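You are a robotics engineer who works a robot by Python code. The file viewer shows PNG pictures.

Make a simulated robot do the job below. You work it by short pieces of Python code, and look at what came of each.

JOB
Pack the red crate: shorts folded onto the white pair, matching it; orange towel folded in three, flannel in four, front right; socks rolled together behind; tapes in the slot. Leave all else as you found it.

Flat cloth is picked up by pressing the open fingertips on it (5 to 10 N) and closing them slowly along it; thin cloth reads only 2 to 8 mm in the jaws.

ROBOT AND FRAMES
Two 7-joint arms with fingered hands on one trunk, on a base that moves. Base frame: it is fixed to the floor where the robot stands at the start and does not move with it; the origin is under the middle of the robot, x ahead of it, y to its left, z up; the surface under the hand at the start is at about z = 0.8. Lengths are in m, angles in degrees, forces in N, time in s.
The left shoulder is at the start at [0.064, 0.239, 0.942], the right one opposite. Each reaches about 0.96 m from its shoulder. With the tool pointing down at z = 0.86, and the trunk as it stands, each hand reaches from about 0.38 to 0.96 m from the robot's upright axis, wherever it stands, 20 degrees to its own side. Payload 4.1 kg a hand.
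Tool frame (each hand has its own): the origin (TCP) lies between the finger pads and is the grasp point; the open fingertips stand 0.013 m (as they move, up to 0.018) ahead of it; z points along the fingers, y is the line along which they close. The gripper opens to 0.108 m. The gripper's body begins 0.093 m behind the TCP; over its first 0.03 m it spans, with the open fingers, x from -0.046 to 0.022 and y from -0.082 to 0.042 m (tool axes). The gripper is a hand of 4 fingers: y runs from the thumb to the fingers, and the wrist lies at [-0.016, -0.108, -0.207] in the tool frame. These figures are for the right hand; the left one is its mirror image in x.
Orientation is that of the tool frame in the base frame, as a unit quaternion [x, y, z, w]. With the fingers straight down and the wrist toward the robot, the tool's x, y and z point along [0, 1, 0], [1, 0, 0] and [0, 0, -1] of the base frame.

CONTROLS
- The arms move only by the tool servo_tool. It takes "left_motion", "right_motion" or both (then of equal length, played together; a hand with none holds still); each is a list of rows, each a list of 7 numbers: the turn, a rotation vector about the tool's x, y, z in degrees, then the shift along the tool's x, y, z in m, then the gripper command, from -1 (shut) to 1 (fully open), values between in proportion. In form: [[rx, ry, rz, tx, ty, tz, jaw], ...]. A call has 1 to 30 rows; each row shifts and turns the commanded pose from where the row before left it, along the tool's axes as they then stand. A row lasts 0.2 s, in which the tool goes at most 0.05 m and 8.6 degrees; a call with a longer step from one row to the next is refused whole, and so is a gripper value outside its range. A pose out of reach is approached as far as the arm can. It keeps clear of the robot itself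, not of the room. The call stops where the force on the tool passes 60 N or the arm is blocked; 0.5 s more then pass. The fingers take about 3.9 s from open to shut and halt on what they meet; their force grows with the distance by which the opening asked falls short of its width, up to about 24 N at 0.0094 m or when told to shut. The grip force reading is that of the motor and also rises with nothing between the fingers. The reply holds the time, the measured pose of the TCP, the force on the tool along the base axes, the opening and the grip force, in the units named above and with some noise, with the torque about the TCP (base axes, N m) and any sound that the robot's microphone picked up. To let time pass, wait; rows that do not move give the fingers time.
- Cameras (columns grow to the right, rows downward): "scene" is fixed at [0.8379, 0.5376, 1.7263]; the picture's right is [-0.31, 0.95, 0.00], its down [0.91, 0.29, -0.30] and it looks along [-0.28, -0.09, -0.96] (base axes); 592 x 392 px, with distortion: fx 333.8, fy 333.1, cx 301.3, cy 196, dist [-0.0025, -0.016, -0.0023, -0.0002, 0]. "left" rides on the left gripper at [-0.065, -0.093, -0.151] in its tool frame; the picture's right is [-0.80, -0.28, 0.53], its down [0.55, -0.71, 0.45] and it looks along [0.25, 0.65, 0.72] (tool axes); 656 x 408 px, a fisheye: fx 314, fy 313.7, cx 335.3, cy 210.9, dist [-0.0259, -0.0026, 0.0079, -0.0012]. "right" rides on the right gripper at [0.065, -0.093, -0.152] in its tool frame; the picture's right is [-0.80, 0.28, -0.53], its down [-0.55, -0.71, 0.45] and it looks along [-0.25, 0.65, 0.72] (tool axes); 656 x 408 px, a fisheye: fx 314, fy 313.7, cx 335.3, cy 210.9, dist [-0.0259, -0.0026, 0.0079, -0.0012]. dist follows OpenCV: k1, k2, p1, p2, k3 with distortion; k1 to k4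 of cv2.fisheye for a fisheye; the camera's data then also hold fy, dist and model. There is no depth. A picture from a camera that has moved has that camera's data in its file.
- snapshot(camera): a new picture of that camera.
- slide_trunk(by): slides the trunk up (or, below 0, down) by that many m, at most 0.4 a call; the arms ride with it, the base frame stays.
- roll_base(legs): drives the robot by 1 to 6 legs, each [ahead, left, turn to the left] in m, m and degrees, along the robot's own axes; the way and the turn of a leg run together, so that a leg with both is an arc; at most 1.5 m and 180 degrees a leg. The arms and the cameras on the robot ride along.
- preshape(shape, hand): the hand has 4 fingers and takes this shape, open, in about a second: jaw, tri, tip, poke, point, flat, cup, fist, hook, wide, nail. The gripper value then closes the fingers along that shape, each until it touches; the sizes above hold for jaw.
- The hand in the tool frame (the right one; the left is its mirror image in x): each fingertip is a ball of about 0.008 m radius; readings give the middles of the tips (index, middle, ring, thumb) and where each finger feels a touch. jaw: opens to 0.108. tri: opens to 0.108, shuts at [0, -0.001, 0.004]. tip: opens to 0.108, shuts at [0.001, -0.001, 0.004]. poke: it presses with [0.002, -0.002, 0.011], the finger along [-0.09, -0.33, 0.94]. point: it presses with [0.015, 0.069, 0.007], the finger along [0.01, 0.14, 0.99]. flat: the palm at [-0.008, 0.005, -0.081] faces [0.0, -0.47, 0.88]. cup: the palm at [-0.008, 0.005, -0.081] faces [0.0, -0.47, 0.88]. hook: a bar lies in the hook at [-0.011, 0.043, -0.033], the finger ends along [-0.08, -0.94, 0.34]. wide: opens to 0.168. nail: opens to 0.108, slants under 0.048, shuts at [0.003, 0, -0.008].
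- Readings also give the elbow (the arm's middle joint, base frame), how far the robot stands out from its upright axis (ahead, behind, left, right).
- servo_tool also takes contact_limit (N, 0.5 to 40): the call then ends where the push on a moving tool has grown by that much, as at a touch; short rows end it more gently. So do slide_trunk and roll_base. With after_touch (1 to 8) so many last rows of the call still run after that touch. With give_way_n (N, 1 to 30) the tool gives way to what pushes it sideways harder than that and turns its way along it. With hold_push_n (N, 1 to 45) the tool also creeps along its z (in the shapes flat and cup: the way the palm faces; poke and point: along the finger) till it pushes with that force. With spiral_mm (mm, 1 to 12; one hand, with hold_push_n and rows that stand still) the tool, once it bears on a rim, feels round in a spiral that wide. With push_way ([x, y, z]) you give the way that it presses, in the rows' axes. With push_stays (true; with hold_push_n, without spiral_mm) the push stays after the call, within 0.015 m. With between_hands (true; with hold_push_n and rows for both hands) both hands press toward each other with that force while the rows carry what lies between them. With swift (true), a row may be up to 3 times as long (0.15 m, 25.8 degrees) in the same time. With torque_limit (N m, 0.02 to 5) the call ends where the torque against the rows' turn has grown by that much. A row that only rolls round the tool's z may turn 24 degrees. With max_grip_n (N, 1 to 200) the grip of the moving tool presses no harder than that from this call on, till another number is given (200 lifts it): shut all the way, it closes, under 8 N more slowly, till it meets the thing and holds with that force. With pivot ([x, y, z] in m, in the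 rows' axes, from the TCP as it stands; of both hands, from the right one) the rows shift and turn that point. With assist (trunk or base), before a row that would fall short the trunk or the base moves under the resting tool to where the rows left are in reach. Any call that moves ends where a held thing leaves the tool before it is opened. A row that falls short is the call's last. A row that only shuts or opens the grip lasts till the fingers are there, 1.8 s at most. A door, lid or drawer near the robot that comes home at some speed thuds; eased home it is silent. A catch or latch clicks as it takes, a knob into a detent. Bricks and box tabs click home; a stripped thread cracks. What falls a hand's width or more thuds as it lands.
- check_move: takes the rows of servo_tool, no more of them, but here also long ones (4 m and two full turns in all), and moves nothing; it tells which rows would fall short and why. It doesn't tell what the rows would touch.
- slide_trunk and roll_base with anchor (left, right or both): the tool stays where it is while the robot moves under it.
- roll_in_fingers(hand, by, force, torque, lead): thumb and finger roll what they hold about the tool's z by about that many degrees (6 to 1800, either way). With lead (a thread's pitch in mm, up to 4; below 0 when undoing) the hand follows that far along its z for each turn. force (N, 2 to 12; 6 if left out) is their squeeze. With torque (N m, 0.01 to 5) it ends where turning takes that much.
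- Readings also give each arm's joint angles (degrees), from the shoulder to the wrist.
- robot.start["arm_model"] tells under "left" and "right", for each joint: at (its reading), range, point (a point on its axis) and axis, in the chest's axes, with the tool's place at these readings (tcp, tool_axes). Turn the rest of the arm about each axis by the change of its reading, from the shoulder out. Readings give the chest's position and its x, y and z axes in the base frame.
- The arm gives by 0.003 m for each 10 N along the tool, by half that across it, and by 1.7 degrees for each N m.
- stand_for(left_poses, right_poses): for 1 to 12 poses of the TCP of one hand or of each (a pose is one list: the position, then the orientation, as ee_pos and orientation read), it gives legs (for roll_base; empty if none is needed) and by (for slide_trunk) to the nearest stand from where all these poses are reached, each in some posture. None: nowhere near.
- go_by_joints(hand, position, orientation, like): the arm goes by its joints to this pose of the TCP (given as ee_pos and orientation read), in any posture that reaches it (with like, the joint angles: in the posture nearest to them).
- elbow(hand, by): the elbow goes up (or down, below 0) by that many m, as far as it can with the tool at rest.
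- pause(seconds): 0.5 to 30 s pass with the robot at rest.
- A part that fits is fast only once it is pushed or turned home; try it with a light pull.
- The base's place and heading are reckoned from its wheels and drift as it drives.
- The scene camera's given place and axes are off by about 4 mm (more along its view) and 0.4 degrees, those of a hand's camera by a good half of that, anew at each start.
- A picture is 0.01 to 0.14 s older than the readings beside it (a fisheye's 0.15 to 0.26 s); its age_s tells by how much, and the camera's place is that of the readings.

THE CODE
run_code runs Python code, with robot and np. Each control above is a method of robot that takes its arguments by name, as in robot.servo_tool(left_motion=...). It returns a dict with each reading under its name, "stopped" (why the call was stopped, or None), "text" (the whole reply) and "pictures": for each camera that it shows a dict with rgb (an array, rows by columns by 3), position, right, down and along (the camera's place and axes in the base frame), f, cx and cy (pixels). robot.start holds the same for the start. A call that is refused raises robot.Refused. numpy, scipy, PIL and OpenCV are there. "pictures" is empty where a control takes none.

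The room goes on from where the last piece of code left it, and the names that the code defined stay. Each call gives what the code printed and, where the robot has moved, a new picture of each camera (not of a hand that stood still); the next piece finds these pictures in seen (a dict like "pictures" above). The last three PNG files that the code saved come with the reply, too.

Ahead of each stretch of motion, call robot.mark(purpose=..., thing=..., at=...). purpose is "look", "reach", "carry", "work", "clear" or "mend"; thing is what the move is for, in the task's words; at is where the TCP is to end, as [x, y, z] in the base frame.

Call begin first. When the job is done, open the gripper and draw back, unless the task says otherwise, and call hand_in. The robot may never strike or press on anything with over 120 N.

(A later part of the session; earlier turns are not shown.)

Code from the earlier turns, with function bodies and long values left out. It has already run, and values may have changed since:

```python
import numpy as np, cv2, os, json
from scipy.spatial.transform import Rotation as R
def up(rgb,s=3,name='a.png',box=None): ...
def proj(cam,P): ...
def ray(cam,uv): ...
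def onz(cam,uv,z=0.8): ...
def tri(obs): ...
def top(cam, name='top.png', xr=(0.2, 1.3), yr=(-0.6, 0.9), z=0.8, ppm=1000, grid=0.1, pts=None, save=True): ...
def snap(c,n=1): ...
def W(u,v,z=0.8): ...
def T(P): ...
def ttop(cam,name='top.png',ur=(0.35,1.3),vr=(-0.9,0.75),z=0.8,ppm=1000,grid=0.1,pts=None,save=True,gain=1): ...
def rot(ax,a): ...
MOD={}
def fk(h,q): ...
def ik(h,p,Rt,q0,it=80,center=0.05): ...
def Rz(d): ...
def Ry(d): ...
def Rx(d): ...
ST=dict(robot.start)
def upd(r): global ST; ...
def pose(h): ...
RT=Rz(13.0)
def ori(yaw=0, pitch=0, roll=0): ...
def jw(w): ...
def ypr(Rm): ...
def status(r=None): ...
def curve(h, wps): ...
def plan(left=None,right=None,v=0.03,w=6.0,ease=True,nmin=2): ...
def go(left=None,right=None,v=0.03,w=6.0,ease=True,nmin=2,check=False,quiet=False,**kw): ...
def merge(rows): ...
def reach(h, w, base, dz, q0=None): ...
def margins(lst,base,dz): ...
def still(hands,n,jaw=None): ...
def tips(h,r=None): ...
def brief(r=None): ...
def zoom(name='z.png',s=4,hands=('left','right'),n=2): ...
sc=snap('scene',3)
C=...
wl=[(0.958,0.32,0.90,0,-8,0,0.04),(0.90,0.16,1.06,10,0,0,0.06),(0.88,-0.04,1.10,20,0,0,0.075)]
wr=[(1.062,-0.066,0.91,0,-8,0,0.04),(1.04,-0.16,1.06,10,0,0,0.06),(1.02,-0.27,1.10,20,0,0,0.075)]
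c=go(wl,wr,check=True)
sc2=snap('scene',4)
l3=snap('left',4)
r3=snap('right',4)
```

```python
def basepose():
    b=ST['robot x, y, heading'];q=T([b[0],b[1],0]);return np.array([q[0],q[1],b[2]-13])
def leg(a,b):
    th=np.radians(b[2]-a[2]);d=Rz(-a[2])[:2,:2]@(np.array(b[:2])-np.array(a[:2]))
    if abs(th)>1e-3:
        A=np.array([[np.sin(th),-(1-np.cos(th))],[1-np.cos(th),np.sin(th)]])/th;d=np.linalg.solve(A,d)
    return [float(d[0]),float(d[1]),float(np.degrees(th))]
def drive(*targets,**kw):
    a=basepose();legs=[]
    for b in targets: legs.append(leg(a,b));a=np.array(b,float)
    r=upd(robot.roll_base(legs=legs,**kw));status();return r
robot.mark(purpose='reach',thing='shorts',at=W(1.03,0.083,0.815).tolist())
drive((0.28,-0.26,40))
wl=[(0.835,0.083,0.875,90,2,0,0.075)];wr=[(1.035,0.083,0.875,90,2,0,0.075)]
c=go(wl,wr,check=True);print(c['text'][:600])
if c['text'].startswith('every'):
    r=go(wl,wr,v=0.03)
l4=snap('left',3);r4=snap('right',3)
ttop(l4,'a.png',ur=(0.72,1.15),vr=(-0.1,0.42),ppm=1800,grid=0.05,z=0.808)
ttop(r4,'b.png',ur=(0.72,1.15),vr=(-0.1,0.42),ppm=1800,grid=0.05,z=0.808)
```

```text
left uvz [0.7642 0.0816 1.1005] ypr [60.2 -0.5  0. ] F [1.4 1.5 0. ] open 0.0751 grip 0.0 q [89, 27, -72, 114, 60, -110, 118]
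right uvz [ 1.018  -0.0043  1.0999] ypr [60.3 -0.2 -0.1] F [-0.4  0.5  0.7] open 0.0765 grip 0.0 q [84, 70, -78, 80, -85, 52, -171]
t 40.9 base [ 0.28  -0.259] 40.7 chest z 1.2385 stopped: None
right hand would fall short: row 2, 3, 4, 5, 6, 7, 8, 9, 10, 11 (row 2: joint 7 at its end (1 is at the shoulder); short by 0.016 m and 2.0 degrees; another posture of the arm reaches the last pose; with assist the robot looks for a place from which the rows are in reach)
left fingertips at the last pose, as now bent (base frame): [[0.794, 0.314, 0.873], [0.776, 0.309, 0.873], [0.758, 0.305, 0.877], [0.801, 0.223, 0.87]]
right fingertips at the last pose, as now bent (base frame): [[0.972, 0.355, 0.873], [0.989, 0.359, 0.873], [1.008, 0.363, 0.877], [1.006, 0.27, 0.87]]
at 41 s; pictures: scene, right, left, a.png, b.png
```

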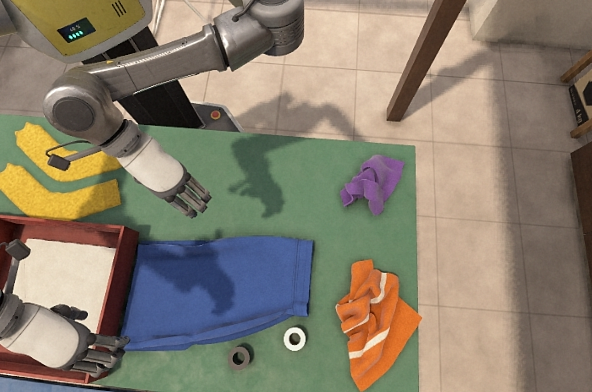

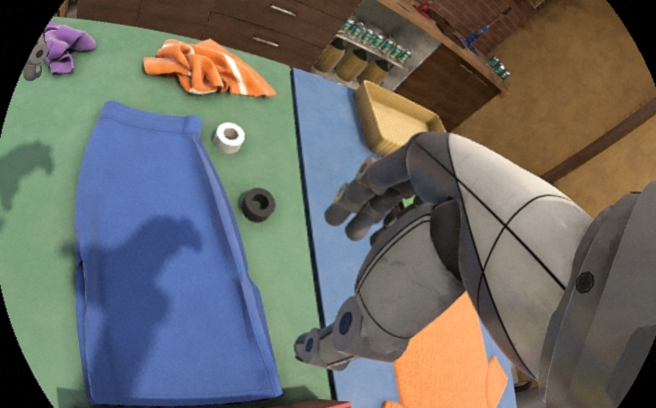

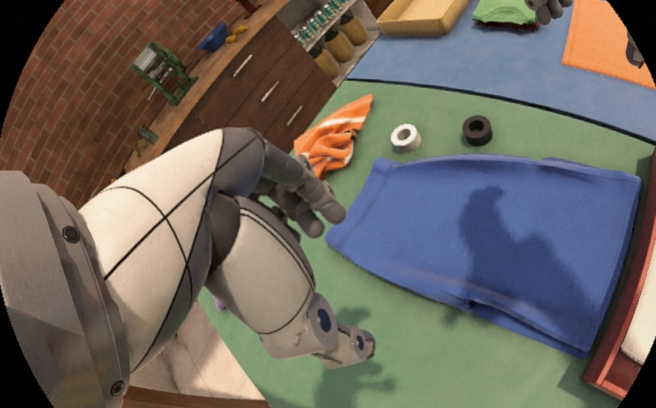

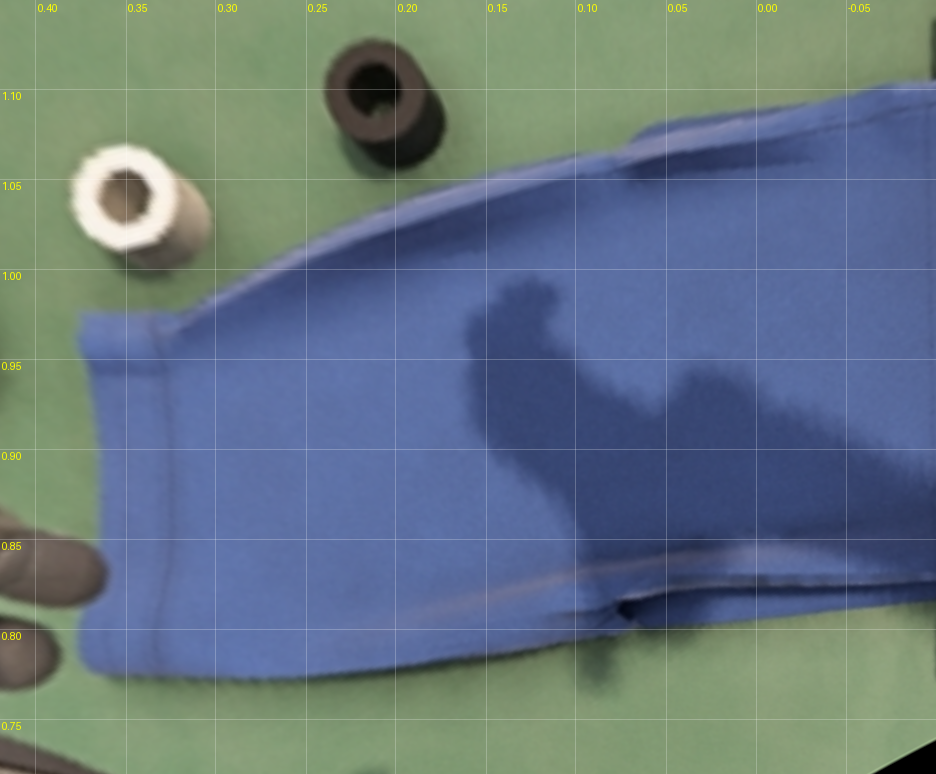

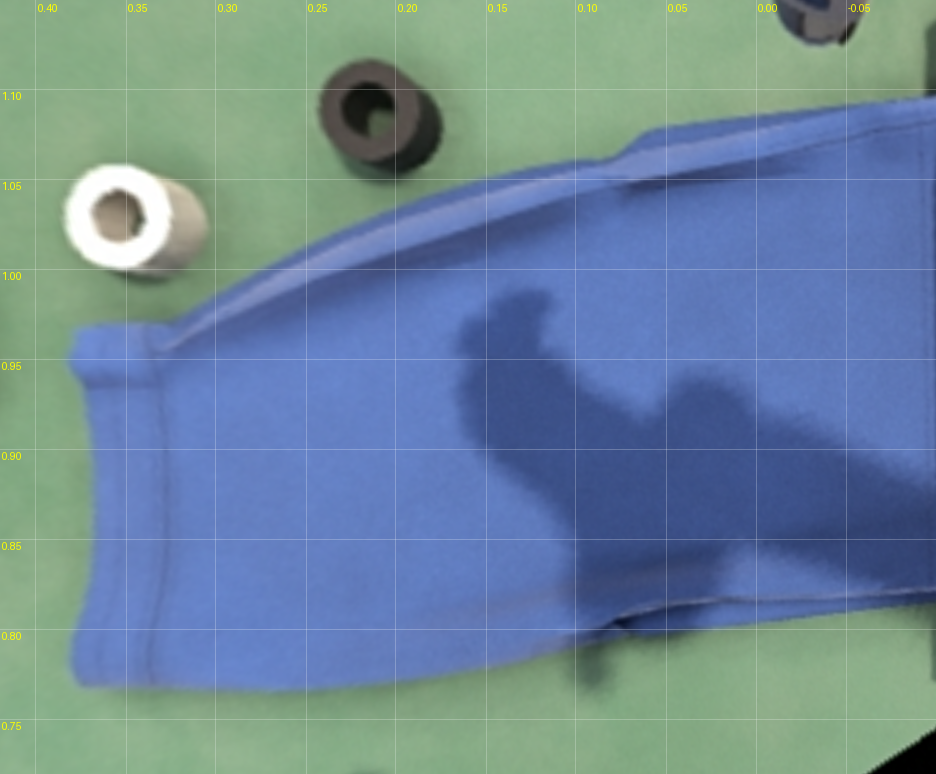

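```python
def dz(): return ST['chest position'][2]-0.941
def family(h,w,base=None,d=None,n=25,seed=0):
    base=basepose() if base is None else base;d=dz() if d is None else d
    rng=np.random.default_rng(seed);m=MOD[h];out=[]
    Rb=RT@Rz(base[2]);c=W(base[0],base[1],0.941+d)
    for i in range(n):
        q0=np.array(ST[h+'_joint angles'])+rng.normal(0,35,7)
        q,e,mg,pts=ik(h,Rb.T@(W(*w[:3])-c),Rb.T@ori(*w[3:6]),np.clip(q0,m['rng'][:,0]+5,m['rng'][:,1]-5),center=0.0,it=50)
        if e<0.002: out.append((T(pts@Rb.T+c)[3],q,mg))
    out.sort(key=lambda x:x[0][2]);return out
for el,q,mg in family('right',(1.025,0.087,0.875,90,2,0)): print(np.round(el,2),np.round(q).astype(int),int(mg))
print(T(ST['right_elbow']),T(ST['left_elbow']))
for el,q,mg in family('left',(0.83,0.087,0.815,90,2,0)): print('L',np.round(el,2),np.round(q).astype(int),int(mg))
```

```text
[ 0.83 -0.18  1.29] [  95   30 -145   47 -154  -34  -80] 2
[ 0.83 -0.18  1.29] [  95   30 -145   47 -154  -34  -80] 2
[ 0.83 -0.18  1.29] [  95   30 -145   47 -154  -34  -80] 2
[ 0.83 -0.18  1.29] [  95   31 -142   48 -158  -33  -78] 4
[ 0.87736165 -0.4273155   1.321     ] [0.46705662 0.24932531 1.273     ]
L [0.49 0.06 1.02] [  54   -9  -61   58    8 -105  114] 9
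L [0.49 0.06 1.02] [  55   -8  -63   58   10 -105  115] 9
L [0.49 0.07 1.02] [  56   -7  -65   59   13 -105  116] 9
L [0.49 0.07 1.03] [  57   -6  -66   60   15 -105  118] 9
L [0.49 0.07 1.03] [  57   -6  -66   60   15 -105  118] 9
L [0.5  0.09 1.05] [  60   -4  -73   62   24 -104  123] 10
L [0.5  0.1  1.05] [  61   -3  -74   62   26 -104  124] 10
L [0.5  0.1  1.06] [  63   -2  -78   63   30 -103  126] 11
L [0.5  0.1  1.06] [  63   -2  -78   63   31 -103  126] 11
L [0.52 0.12 1.1 ] [ 70   0 -88  66  44 -99 134] 15
L [0.52 0.12 1.11] [ 72   1 -90  66  46 -98 135] 16
L [0.52 0.12 1.12] [ 74   1 -93  67  50 -96 137] 18
L [0.52 0.12 1.12] [ 74   1 -93  67  50 -96 137] 18
L [0.52 0.12 1.12] [ 75   1 -94  67  51 -96 138] 19
L [0.53 0.12 1.12] [ 75   1 -95  67  51 -95 138] 19
L [0.53 0.12 1.13] [ 76   1 -96  67  53 -95 139] 20
L [0.53 0.12 1.14] [ 78   1 -98  68  56 -93 140] 21
L [0.53 0.12 1.14] [ 78   1 -99  68  56 -93 140] 22
L [0.53 0.12 1.14] [ 78   1 -99  68  57 -93 140] 22
L [0.53 0.12 1.15] [  79    1 -100   68   58  -92  141] 23
L [0.54 0.12 1.15] [  80    1 -102   68   59  -91  142] 23
L [0.54 0.12 1.17] [  84    0 -106   69   65  -87  144] 23
L [0.57 0.08 1.23] [  96   -4 -123   70   82  -73  148] 19
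L [0.58 0.02 1.26] [ 105  -11 -137   69  100  -60  148] 9
L [ 0.58 -0.01  1.27] [ 108  -16 -144   69  108  -54  146] 3
at 41 s; pictures: none, as the robot has not moved
```

```python
def allsol(h,w,base=None,d=None,n=60,seed=0,center=0.05):
    base=basepose() if base is None else base;d=dz() if d is None else d
    rng=np.random.default_rng(seed);m=MOD[h];out=[]
    Rb=RT@Rz(base[2]);c=W(base[0],base[1],0.941+d)
    for i in range(n):
        q0=rng.uniform(m['rng'][:,0]*0.8,m['rng'][:,1]*0.8)
        q,e,mg,pts=ik(h,Rb.T@(W(*w[:3])-c),Rb.T@ori(*w[3:6]),q0,center=center,it=70)
        if e<0.002 and not any(np.abs(q-o[1]).max()<25 for o in out): out.append((T(pts@Rb.T+c)[3],q,mg))
    out.sort(key=lambda x:-x[2]);return out
def show(s):
    for el,q,mg in s: print('  elbow',np.round(el,2),np.round(q).astype(int),int(mg))
print('pinch');show(allsol('right',(1.025,0.087,0.815,90,2,0)))
print('high');show(allsol('right',(1.025,0.087,1.15,90,0,0)))
print('lay start');show(allsol('right',(1.11,-0.40,1.10,0,0,0),base=(0.28,-0.26,0)))
print('lay end');show(allsol('right',(0.865,-0.40,0.84,0,0,0),base=(0.28,-0.26,0)))
for hd in (50,60,70):
  for b in [(0.28,-0.26),(0.36,-0.3)]:
    print(b,hd);show(allsol('right',(1.025,0.087,0.815,90,2,0),base=(*b,hd),n=25)[:3])
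```

```text
pinch
  elbow [ 0.85 -0.3   1.12] [ 60  39 -65  60  93 -41 -29] 57
  elbow [ 0.78 -0.25  1.02] [ 47  20 -13  56  53 -68 -40] 43
  elbow [ 0.85 -0.28  1.12] [ 62  37 -81  35 -47  40 114] 33
  elbow [ 0.83 -0.28  1.09] [ 57  34 -56  32 -73  48 118] 30
  elbow [ 0.82 -0.27  1.06] [  52   28  -27   32 -100   56  118] 29
  elbow [ 0.73 -0.1   1.12] [ 72  -2  86  39 -26 -73 -81] 20
  elbow [ 0.72 -0.1   1.12] [ 76  -3 119  55 138  72  72] 19
  elbow [ 0.83 -0.18  1.23] [  86   28 -138   40 -162  -33  -79] 2
high
  elbow [ 0.88 -0.32  1.31] [ 86  54 -66  72 103 -63 -14] 51
  elbow [ 0.88 -0.3   1.23] [ 74  46 -39  72  83 -79 -13] 35
  elbow [ 0.87 -0.31  1.33] [ 92  53 -91  50 -48  59 137] 35
  elbow [ 0.87 -0.29  1.25] [ 77  45 -42  46 -89  77 143] 29
  elbow [ 0.7  -0.06  1.33] [107   0 120  71 114  91  81] 23
  elbow [ 0.71 -0.06  1.33] [104   1 102  49 -54 -93 -74] 21
lay start
  elbow [ 0.73 -0.62  1.32] [ 93  43 -89  77  70 -59  63] 55
  elbow [ 0.73 -0.62  1.24] [ 80  38 -63  76  56 -74  55] 41
  elbow [ 0.73 -0.61  1.32] [  93   41  -82   53  -99   59 -144] 27
  elbow [ 0.73 -0.53  1.14] [ 67  19 -25  70  26 -90  34] 24
  elbow [ 0.72 -0.4   1.13] [ 71  -5  18  61 -14 -90   6] 18
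  elbow [ 0.7  -0.33  1.16] [ 81 -16  67  74 136  83 150] 7
  elbow [ 0.7  -0.31  1.2 ] [ 87 -17  64  55 -48 -77 -11] 6
  elbow [ 0.7  -0.3   1.25] [ 98 -18  90  54 -66 -67 -17] 5
  elbow [ 0.69 -0.28  1.29] [107 -18 116  77 112  61 134] 4
lay end
  elbow [ 0.64 -0.73  1.12] [ 55  50 -86 118  20 -73  95] 25
  elbow [ 0.49 -0.55  0.89] [ 17  11 -28 112  -2 -90  35] 24
  elbow [ 0.68 -0.71  1.19] [  68   50  -84  107 -143   66  -94] 21
(0.28, -0.26) 50
  elbow [ 0.89 -0.31  1.14] [ 55  56 -70  73  94 -33 -21] 69
  elbow [ 0.84 -0.31  1.04] [ 39  43 -32  71  70 -56 -25] 59
  elbow [ 0.88 -0.3   1.14] [ 56  54 -81  50 -45  34 118] 48
(0.36, -0.3) 50
  elbow [ 0.91 -0.35  1.03] [ 38  41 -38  83  60 -54  -9] 60
  elbow [ 0.84 -0.3   0.96] [ 32  23 -11  81  45 -72 -24] 43
  elbow [ 0.97 -0.31  1.18] [ 65  54 -97  64 -46  21 132] 40
(0.28, -0.26) 60
  elbow [ 0.91 -0.3   1.18] [ 48  71 -72  82  96 -25 -17] 61
  elbow [ 0.9  -0.3   1.16] [ 46  68 -76  61 -43  29 118] 54
  elbow [ 0.83 -0.3   1.  ] [ 24  45  -9  80  63 -64 -26] 51
(0.36, -0.3) 60
  elbow [ 0.98 -0.33  1.17] [ 48  69 -75  94  66 -24  16] 50
  elbow [ 0.86 -0.31  0.95] [ 21  33  -4  90  48 -71 -19] 43
  elbow [ 0.99 -0.29  1.22] [  65   69 -109   79  -16    8  109] 37
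(0.28, -0.26) 70
  elbow [ 0.92 -0.27  1.21] [ 42  83 -89  75  -7  17  93] 57
  elbow [ 0.85 -0.31  1.02] [  8  54  -1  87  69 -59 -23] 56
  elbow [ 0.92 -0.28  1.21] [ 35  84 -67  89 101 -19 -18] 55
(0.36, -0.3) 70
  elbow [ 0.89 -0.33  0.97] [  8  45   0  98  54 -65 -13] 46
  elbow [ 1.   -0.29  1.23] [  53   82 -101   89    0    2   91] 46
  elbow [ 0.99 -0.31  1.19] [ 38  80 -75  79 -53  16 136] 36
at 41 s; pictures: none, as the robot has not moved
```

```python
def chestT():
    return np.array(ST['chest position']),np.array(ST['chest axes']).T
def fkT(h,q):
    c,Rc=chestT();P,Rm,pts,_=fk(h,q);return T(Rc@P+c),Rc@Rm,T(pts@Rc.T+c)
def quat(Rm): return R.from_matrix(Rm).as_quat().tolist()
tgt=(1.025,0.087,0.94,90,2,0)
qg,e,mg,_=reach('right',tgt,basepose(),dz(),[60,39,-65,60,93,-45,-29]);print(np.round(qg),e,mg)
qa=np.array(ST['right_joint angles'])
for s in np.linspace(0,1,11):
    P,Rm,pts=fkT('right',qa+(qg-qa)*s);cam=P+T(Rm@np.array([0.065,-0.093,-0.152]))
    print(round(s,1),np.round(P,2),'cam',np.round(cam,2))
print('left cam',T(l4['position']))
```

```text
[ 61.  45. -54.  73.  85. -54. -18.] 3.619858216734838e-15 60.6747496391905
0.0 [ 1.02 -0.01  1.1 ] cam [ 0.92 -0.06  1.25]
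0.1 [0.96 0.07 1.15] cam [ 0.91 -0.02  1.31]
0.2 [0.95 0.13 1.22] cam [ 0.94 -0.    1.36]
0.3 [0.97 0.16 1.3 ] cam [ 1.   -0.    1.39]
0.4 [1.03 0.16 1.34] cam [ 1.06 -0.02  1.38]
0.5 [1.1  0.15 1.34] cam [ 1.11 -0.04  1.33]
0.6 [1.17 0.13 1.29] cam [ 1.13 -0.05  1.25]
0.7 [1.2  0.12 1.2 ] cam [ 1.11 -0.05  1.18]
0.8 [1.19 0.1  1.09] cam [ 1.06 -0.04  1.12]
0.9 [1.12 0.09 1.  ] cam [ 1.01 -0.03  1.09]
1.0 [1.03 0.09 0.94] cam [ 0.96 -0.01  1.09]
left cam [ 0.77355885 -0.03008393  1.2533    ]
at 41 s; pictures: none, as the robot has not moved
```

```python
def gj(h,w,like=None):
    kw={} if like is None else dict(like=[float(x) for x in like])
    r=upd(robot.go_by_joints(hand=h,position=W(*w[:3]).tolist(),orientation=quat(ori(*w[3:6])),**kw));status();return r
gj('right',tgt,qg)
wl=[(0.83,0.087,0.85,90,1,0,0.075)];wr=[(1.025,0.087,0.85,90,1,0,0.075)]
c=go(wl,wr,check=True);print(c['text'][:300])
if c['text'].startswith('every'):
    r=go(wl,wr,v=0.03)
print(tips('left'),tips('right'))
l4=snap('left',3);r4=snap('right',3)
ttop(l4,'a.png',ur=(0.72,1.15),vr=(-0.05,0.42),ppm=1800,grid=0.05,z=0.808,pts=np.r_[tips('left'),tips('right')])
ttop(r4,'b.png',ur=(0.72,1.15),vr=(-0.05,0.42),ppm=1800,grid=0.05,z=0.808,pts=np.r_[tips('left'),tips('right')])
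```

```text
left uvz [0.7652 0.0796 1.1009] ypr [60.1 -0.4  0.2] F [0.9 3.  0. ] open 0.0751 grip 0.0 q [89, 27, -72, 114, 60, -110, 118]
right uvz [1.0253 0.0863 0.9398] ypr [89.9  2.1 -0. ] F [ 0.6 -0.9  0.8] open 0.0765 grip 0.0 q [61, 46, -53, 76, 84, -54, -16]
t 44.9 base [ 0.28  -0.259] 40.6 chest z 1.2386 stopped: None
every row is in reach
left fingertips at the last pose, as now bent (base frame): [[0.787, 0.318, 0.846], [0.769, 0.313, 0.846], [0.751, 0.309, 0.85], [0.794, 0.227, 0.846]]
right fingertips at the last pose, as now bent (base frame): [[0.96, 0.358, 0.847], [0.978, 0.362, 0.847], [0.996, 0.366, 0.85
left uvz [0.8295 0.0872 0.8498] ypr [89.9  0.9 -0.1] F [2.2 1.7 0.7] open 0.0751 grip 0.1 q [81, 5, -96, 76, 58, -96, 142]
right uvz [1.0254 0.0867 0.8498] ypr [90.   1.1  0.2] F [ 0.1 -0.9  2.1] open 0.0765 grip 0.1 q [57, 41, -55, 67, 82, -49, -22]
t 47.7 base [ 0.28  -0.259] 40.6 chest z 1.2378 stopped: None
[[0.8381 0.1323 0.8466]
 [0.8192 0.1324 0.8459]
 [0.8015 0.1324 0.8504]
 [0.8246 0.0426 0.8455]] [[1.0164 0.1316 0.846 ]
 [1.0344 0.1318 0.8457]
 [1.0527 0.1309 0.8504]
 [1.0299 0.0416 0.8454]]
at 48 s; pictures: scene, right, left, a.png, b.png
```

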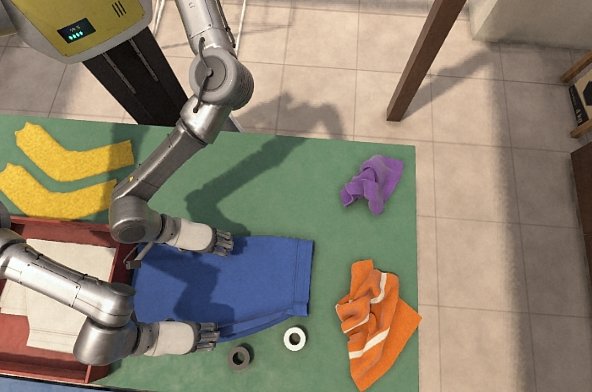

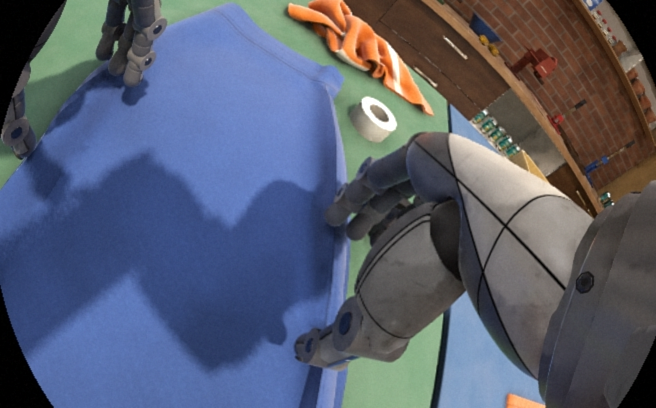

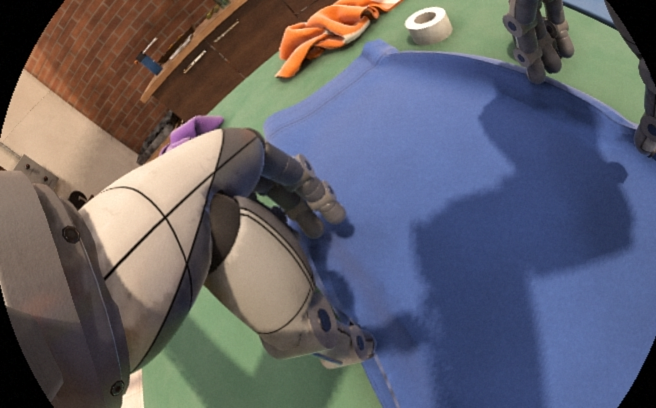

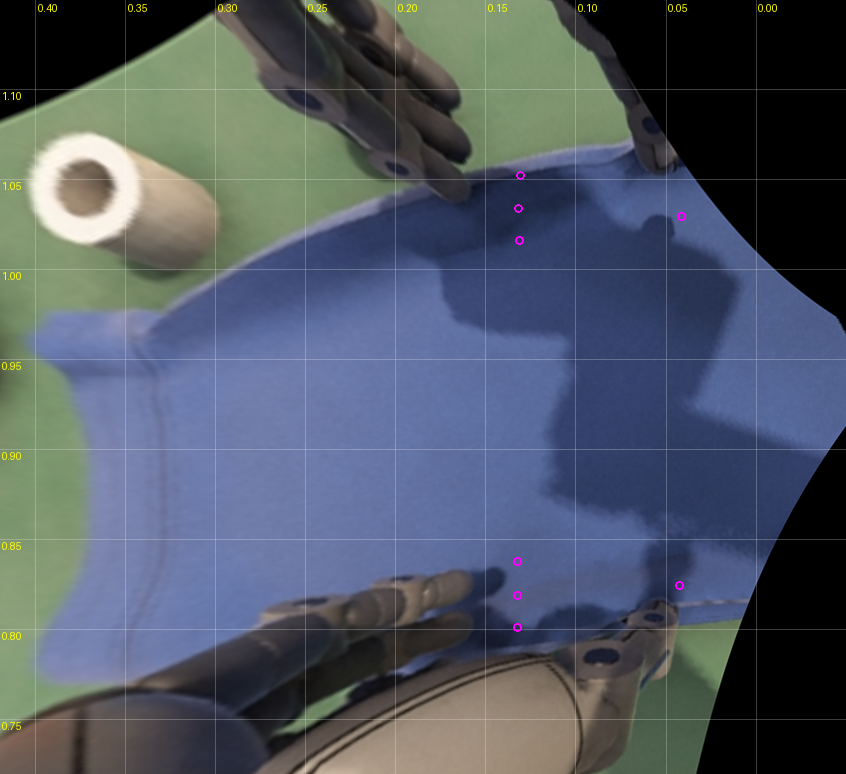

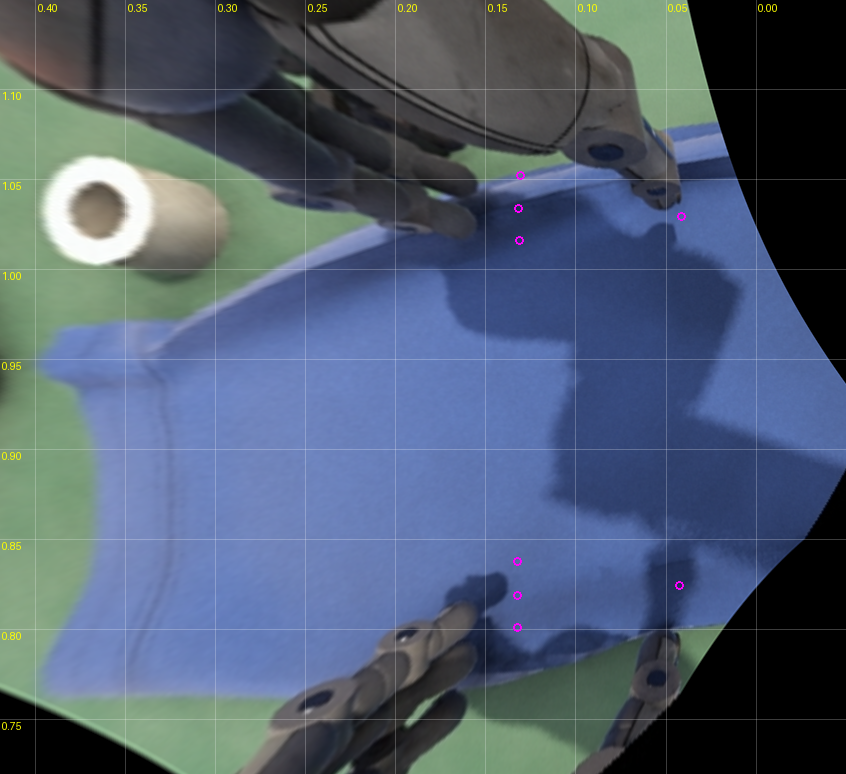

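```python
wl=[(0.839,0.087,0.826,90,1,0)];wr=[(1.021,0.087,0.826,90,1,0)]
print(go(wl,wr,check=True)['text'][:200])
r=go(wl,wr,v=0.012)
r=go([(0.839,0.087,0.808,90,1,0)],[(1.021,0.087,0.808,90,1,0)],v=0.002,ease=False,contact_limit=5)
r=upd(robot.servo_tool(**still(['left','right'],4),hold_push_n=8));status();brief()
print(tips('left'),tips('right'))
r=upd(robot.servo_tool(**still(['left','right'],14,-1),hold_push_n=8));status();brief()
sc=snap('scene',3);ttop(sc,'t1.png',ur=(0.6,1.2),vr=(-0.3,0.5),ppm=1500,grid=0.05,gain=1.2,z=0.81)
zoom()
```

```text
every row is in reach
left fingertips at the last pose, as now bent (base frame): [[0.797, 0.32, 0.823], [0.778, 0.315, 0.823], [0.761, 0.311, 0.827], [0.804, 0.229, 0.822]]
right fingertips at the la
left uvz [0.8399 0.087  0.8256] ypr [90.4  0.9  0.1] F [-0.2  1.3  1.5] open 0.0751 grip 0.0 q [79, 2, -97, 69, 57, -94, 140]
right uvz [1.0207 0.0876 0.826 ] ypr [90.   0.7 -0.2] F [ 0.5 -0.2  1. ] open 0.0765 grip 0.0 q [56, 39, -56, 66, 81, -48, -23]
t 49.3 base [ 0.28  -0.259] 40.6 chest z 1.2378 stopped: None
left uvz [0.8394 0.087  0.8173] ypr [89.7  1.2  0.2] F [1.4 1.4 2.9] open 0.0751 grip 0.1 q [79, 1, -98, 68, 56, -93, 139]
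right uvz [1.0204 0.087  0.8163] ypr [90.1  1.3 -0.1] F [-0.5 -1.2  3.1] open 0.0734 grip 0.1 q [55, 38, -55, 64, 82, -47, -25]
t 51.3 base [ 0.28  -0.259] 40.6 chest z 1.2378 stopped: stopped in row 8 (left hand): the force on the tool changed by as much as was asked; the commanded pose now lies on the row's line, as far along as the tool got
left uvz [0.8389 0.0871 0.8161] ypr [89.9  1.1  0.1] F [0.7 1.9 8.5] open 0.0751 grip 0.0 q [78, 1, -98, 67, 56, -93, 139]
right uvz [1.0208 0.0872 0.8157] ypr [90.   1.2 -0.3] F [-0.8 -2.2  8.1] open 0.0765 grip 0.1 q [55, 38, -55, 64, 82, -47, -25]
t 52.6 base [ 0.28  -0.259] 40.6 chest z 1.238 stopped: None
   left_mean force: [0.99, 1.69, 5.99]
   right_mean force: [-0.36, -2.04, 6.16]
[[0.8475 0.1322 0.813 ]
 [0.8286 0.1323 0.8123]
 [0.8109 0.1323 0.8169]
 [0.834  0.0425 0.8117]] [[1.0118 0.1322 0.8119]
 [1.0303 0.1315 0.8125]
 [1.0481 0.1315 0.8167]
 [1.0257 0.0415 0.8123]]
left uvz [0.8391 0.0884 0.8152] ypr [89.7  1.4 -0. ] F [1.1 2.  8.8] open 0.0163 grip 23.9 q [78, 1, -98, 67, 56, -93, 139]
right uvz [1.0204 0.0884 0.8158] ypr [90.   1.6 -0.2] F [0.2 1.6 9.6] open 0.0105 grip 23.3 q [55, 38, -55, 64, 82, -47, -25]
t 61.1 base [ 0.28  -0.259] 40.6 chest z 1.2379 stopped: None
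   left_mean force: [0.69, 2.19, 7.71]
   right_mean force: [-0.03, -0.59, 7.91]
at 61 s; pictures: scene, right, left, t1.png, z.png
```

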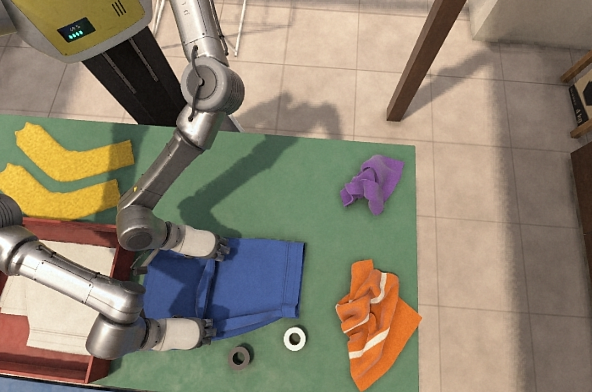

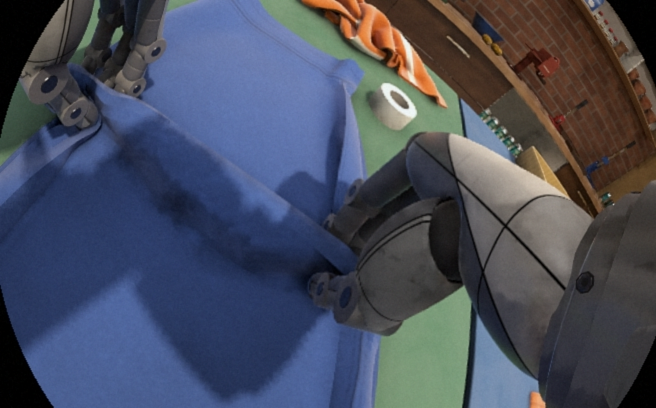

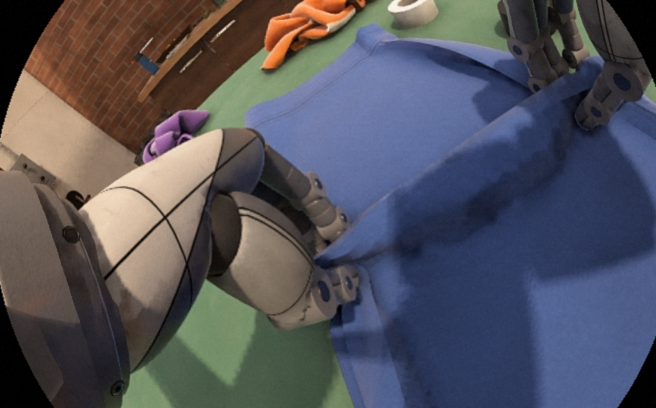

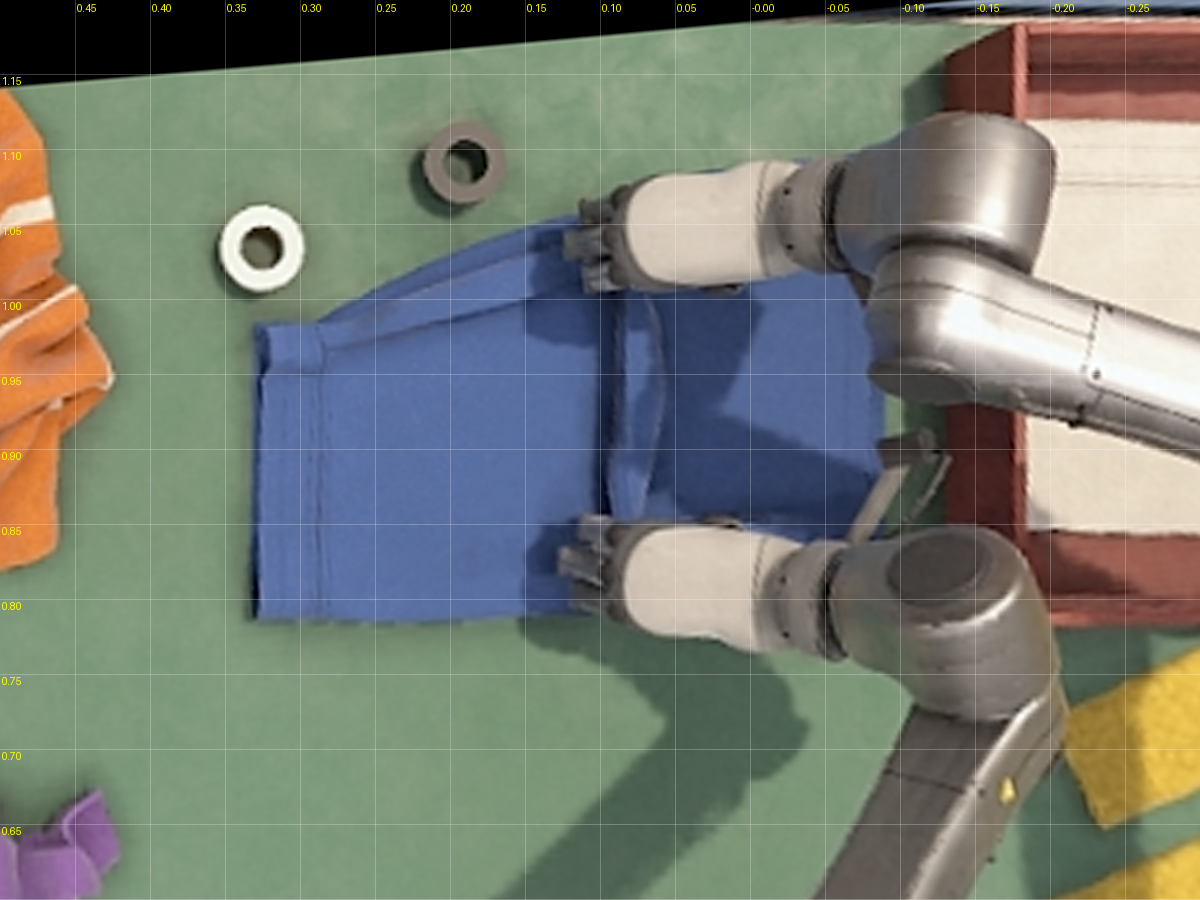

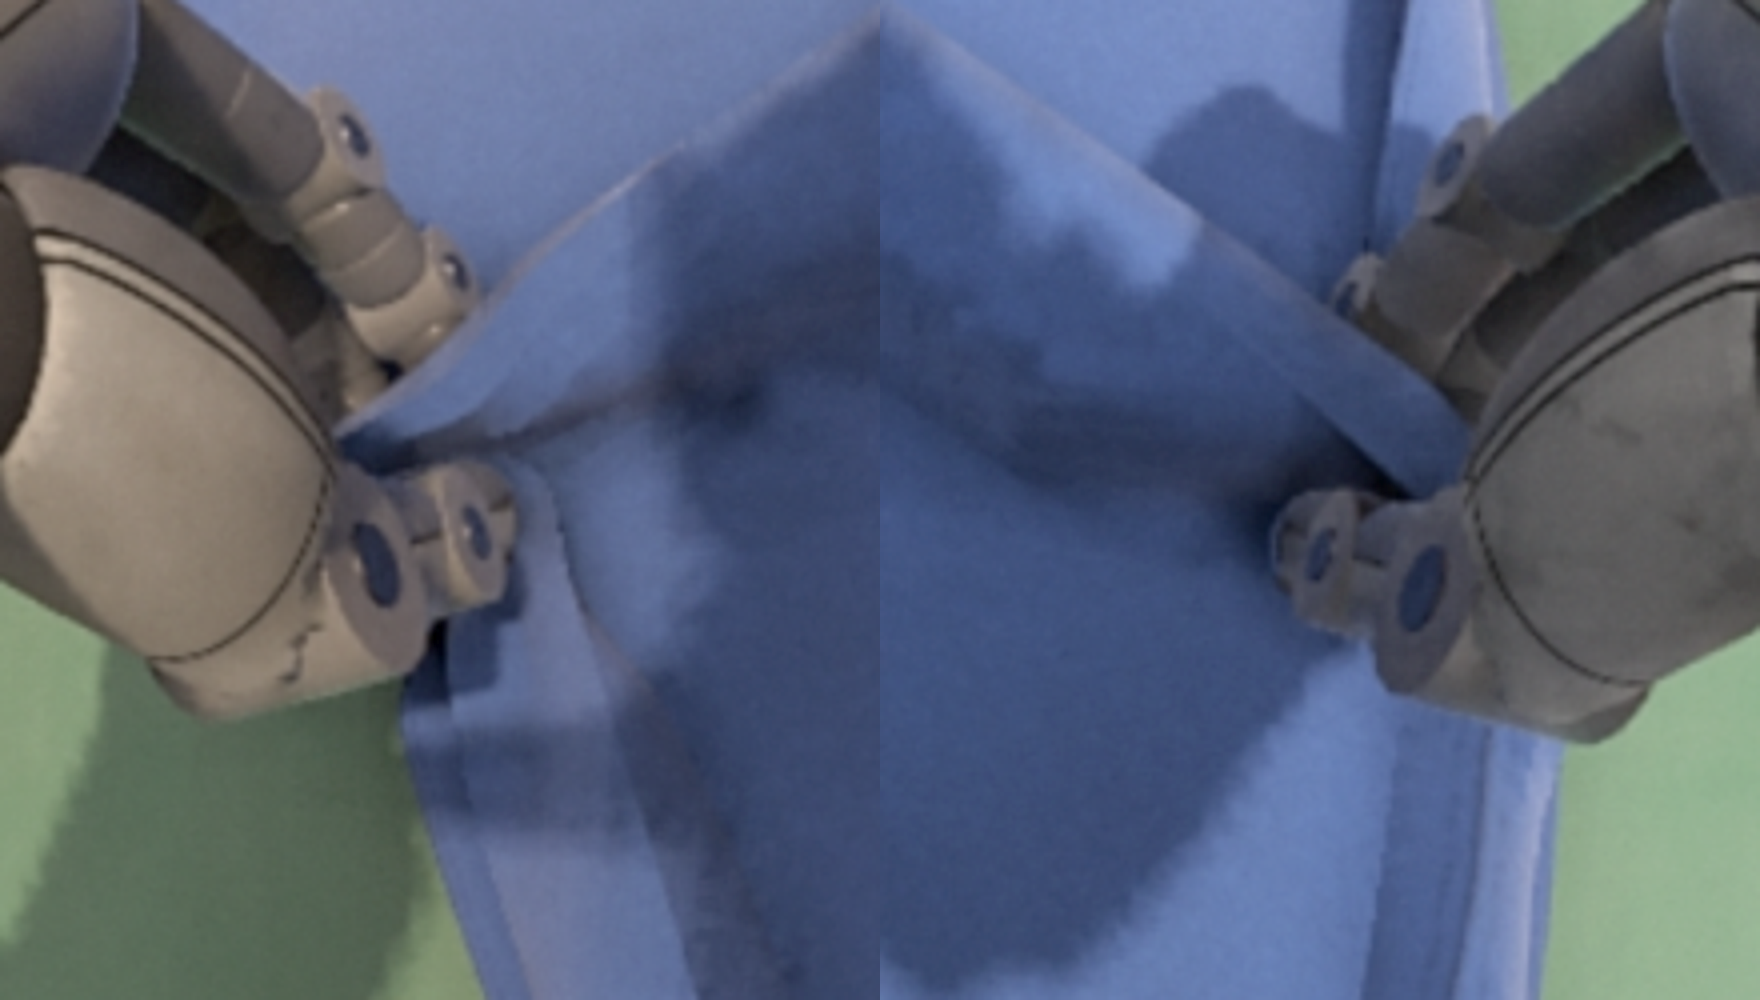

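```python
robot.mark(purpose='carry',thing='shorts',at=W(0.87,-0.30,0.84).tolist())
r=go([(0.839,0.088,0.93,90,1,0)],[(1.021,0.088,0.93,90,1,0)],v=0.018);brief()
sc=snap('scene',3);ttop(sc,'t1.png',ur=(0.6,1.2),vr=(-0.3,0.5),ppm=1500,grid=0.05,gain=1.2,z=0.81)
```

```text
left uvz [0.8392 0.0876 0.9257] ypr [90.2  0.6  0. ] F [1.6 1.9 0. ] open 0.0136 grip 23.6 q [86, 8, -89, 79, 61, -102, 139]
right uvz [1.0217 0.0879 0.9267] ypr [90.2  0.4  0.4] F [-2.7 -0.1 -0.3] open 0.0058 grip 24.2 q [60, 45, -52, 74, 82, -56, -16]
t 63.4 base [ 0.28  -0.259] 40.6 chest z 1.2381 stopped: None
at 64 s; pictures: scene, right, left, t1.png
```

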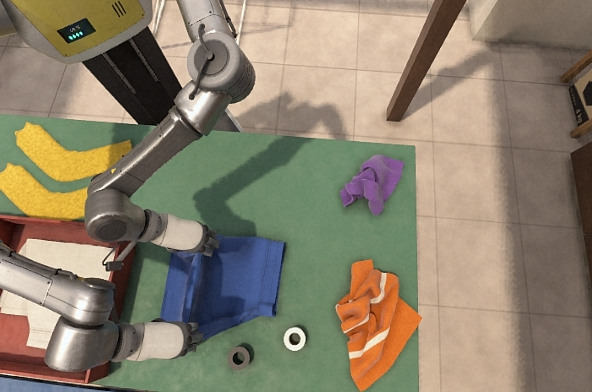

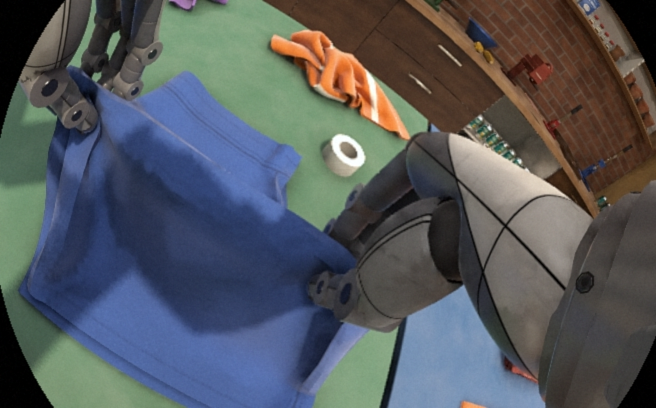

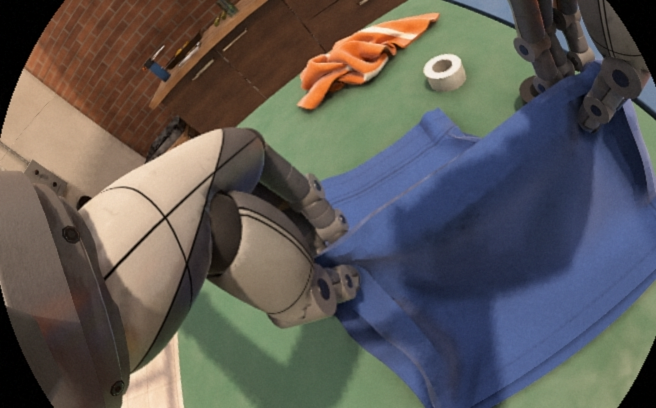

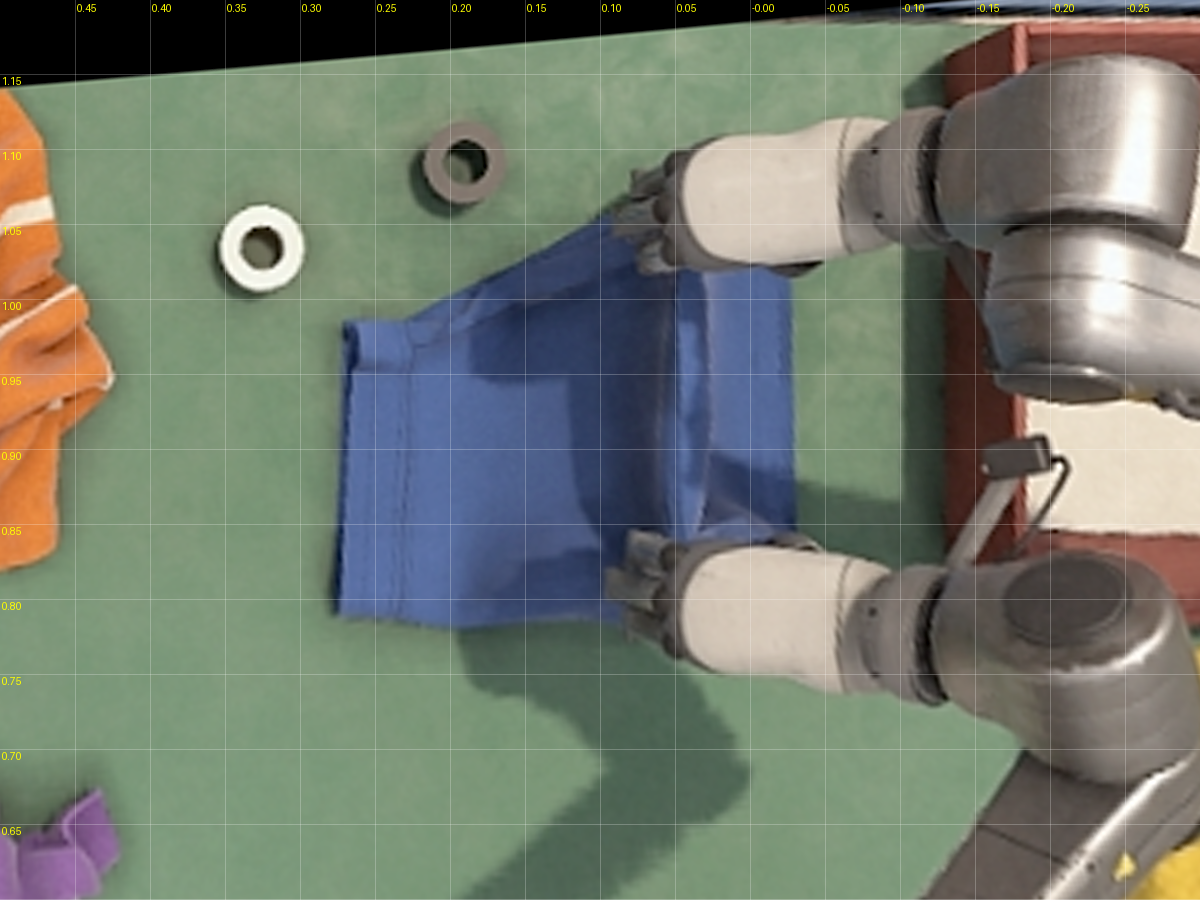

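```python
def pair(lst,sep):
    # lst of (u,v,z,yaw,pitch): middle of both TCPs
    L=[];Rr=[]
    for q in lst:
        s=sep if len(q)<6 else q[5]
        a=np.radians(q[3]);d=np.array([-np.sin(a),np.cos(a)])*s/2
        L.append((q[0]+d[0],q[1]+d[1],q[2],q[3],q[4],0));Rr.append((q[0]-d[0],q[1]-d[1],q[2],q[3],q[4],0))
    return L,Rr
def mid():
    a,b=T(ST['left_ee_pos']),T(ST['right_ee_pos']);d=a-b
    return (a+b)/2,np.degrees(np.arctan2(-d[0],d[1])),np.linalg.norm(d)
def safe(L=None,Rr=None,**kw):
    c=go(L,Rr,check=True,**{k:v for k,v in kw.items() if k in('v','w')})
    if not c['text'].startswith('every'):
        print('NOT RUN:',c['text'][:500]);raise SystemExit
    return go(L,Rr,**kw)
L,Rr=pair([(0.93,0.088,1.05,90,0),(0.93,0.088,1.175,84,0)],0.182)
safe(L,Rr,v=0.022);brief()
drive((0.28,-0.15,0));print(mid())
m,yw,sep=mid()
L,Rr=pair([(m[0]+(1.07-m[0])*s,m[1]+(-0.295-m[1])*s,1.175,yw*(1-s),0) for s in (0.25,0.5,0.75,1)],0.182)
safe(L,Rr,v=0.02,w=4);brief()
l5=snap('left',3);r5=snap('right',3);sc=snap('scene',3)
up(sc['rgb'],5,'s.png',box=(0,150,250,392))
ttop(l5,'a.png',ur=(0.7,1.25),vr=(-0.95,-0.05),ppm=1500,grid=0.05,z=0.81)
ttop(r5,'b.png',ur=(0.7,1.25),vr=(-0.6,0.3),ppm=1500,grid=0.05,z=0.81)
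```

```text
left uvz [0.8384 0.0968 1.1754] ypr [84.1  0.1 -0.2] F [ 1.9  2.  -1.3] open 0.0136 grip 24.3 q [113, 20, -87, 85, 85, -102, 128]
right uvz [1.0192 0.0783 1.1744] ypr [84.2  0.1 -0. ] F [-1.6 -0.3 -2.1] open 0.0058 grip 23.9 q [78, 53, -48, 80, 88, -74, -2]
t 67.6 base [ 0.28  -0.259] 40.6 chest z 1.2373 stopped: None
left uvz [ 0.9375 -0.2461  1.1754] ypr [43.3  0.1 -0.2] F [2.7 0.3 0.5] open 0.0119 grip 24.1 q [113, 20, -87, 85, 85, -102, 128]
right uvz [ 1.062  -0.3783  1.1744] ypr [43.4  0.1  0. ] F [-0.7 -0.3  0.3] open 0.0054 grip 24.4 q [78, 53, -48, 80, 88, -74, -2]
t 70.5 base [ 0.281 -0.149] 0.0 chest z 1.2373 stopped: None
(array([ 0.99974476, -0.31219518,  1.1749    ]), np.float64(43.29243490867223), np.float64(0.1816393404524471))
left uvz [ 1.0703 -0.2046  1.175 ] ypr [ 0.2  0.2 -0. ] F [ 0.6  0.3 -0.9] open 0.0075 grip 23.9 q [105, 27, -86, 74, 74, -71, 74]
right uvz [ 1.0695 -0.3862  1.1752] ypr [-0.1 -0.   0. ] F [ 0.  -0.7 -0.1] open 0.0031 grip 24.3 q [80, 53, -56, 90, 63, -80, 52]
t 73.7 base [ 0.281 -0.149] 0.0 chest z 1.2369 stopped: None
at 74 s; pictures: scene, right, left, s.png, a.png, b.png
```

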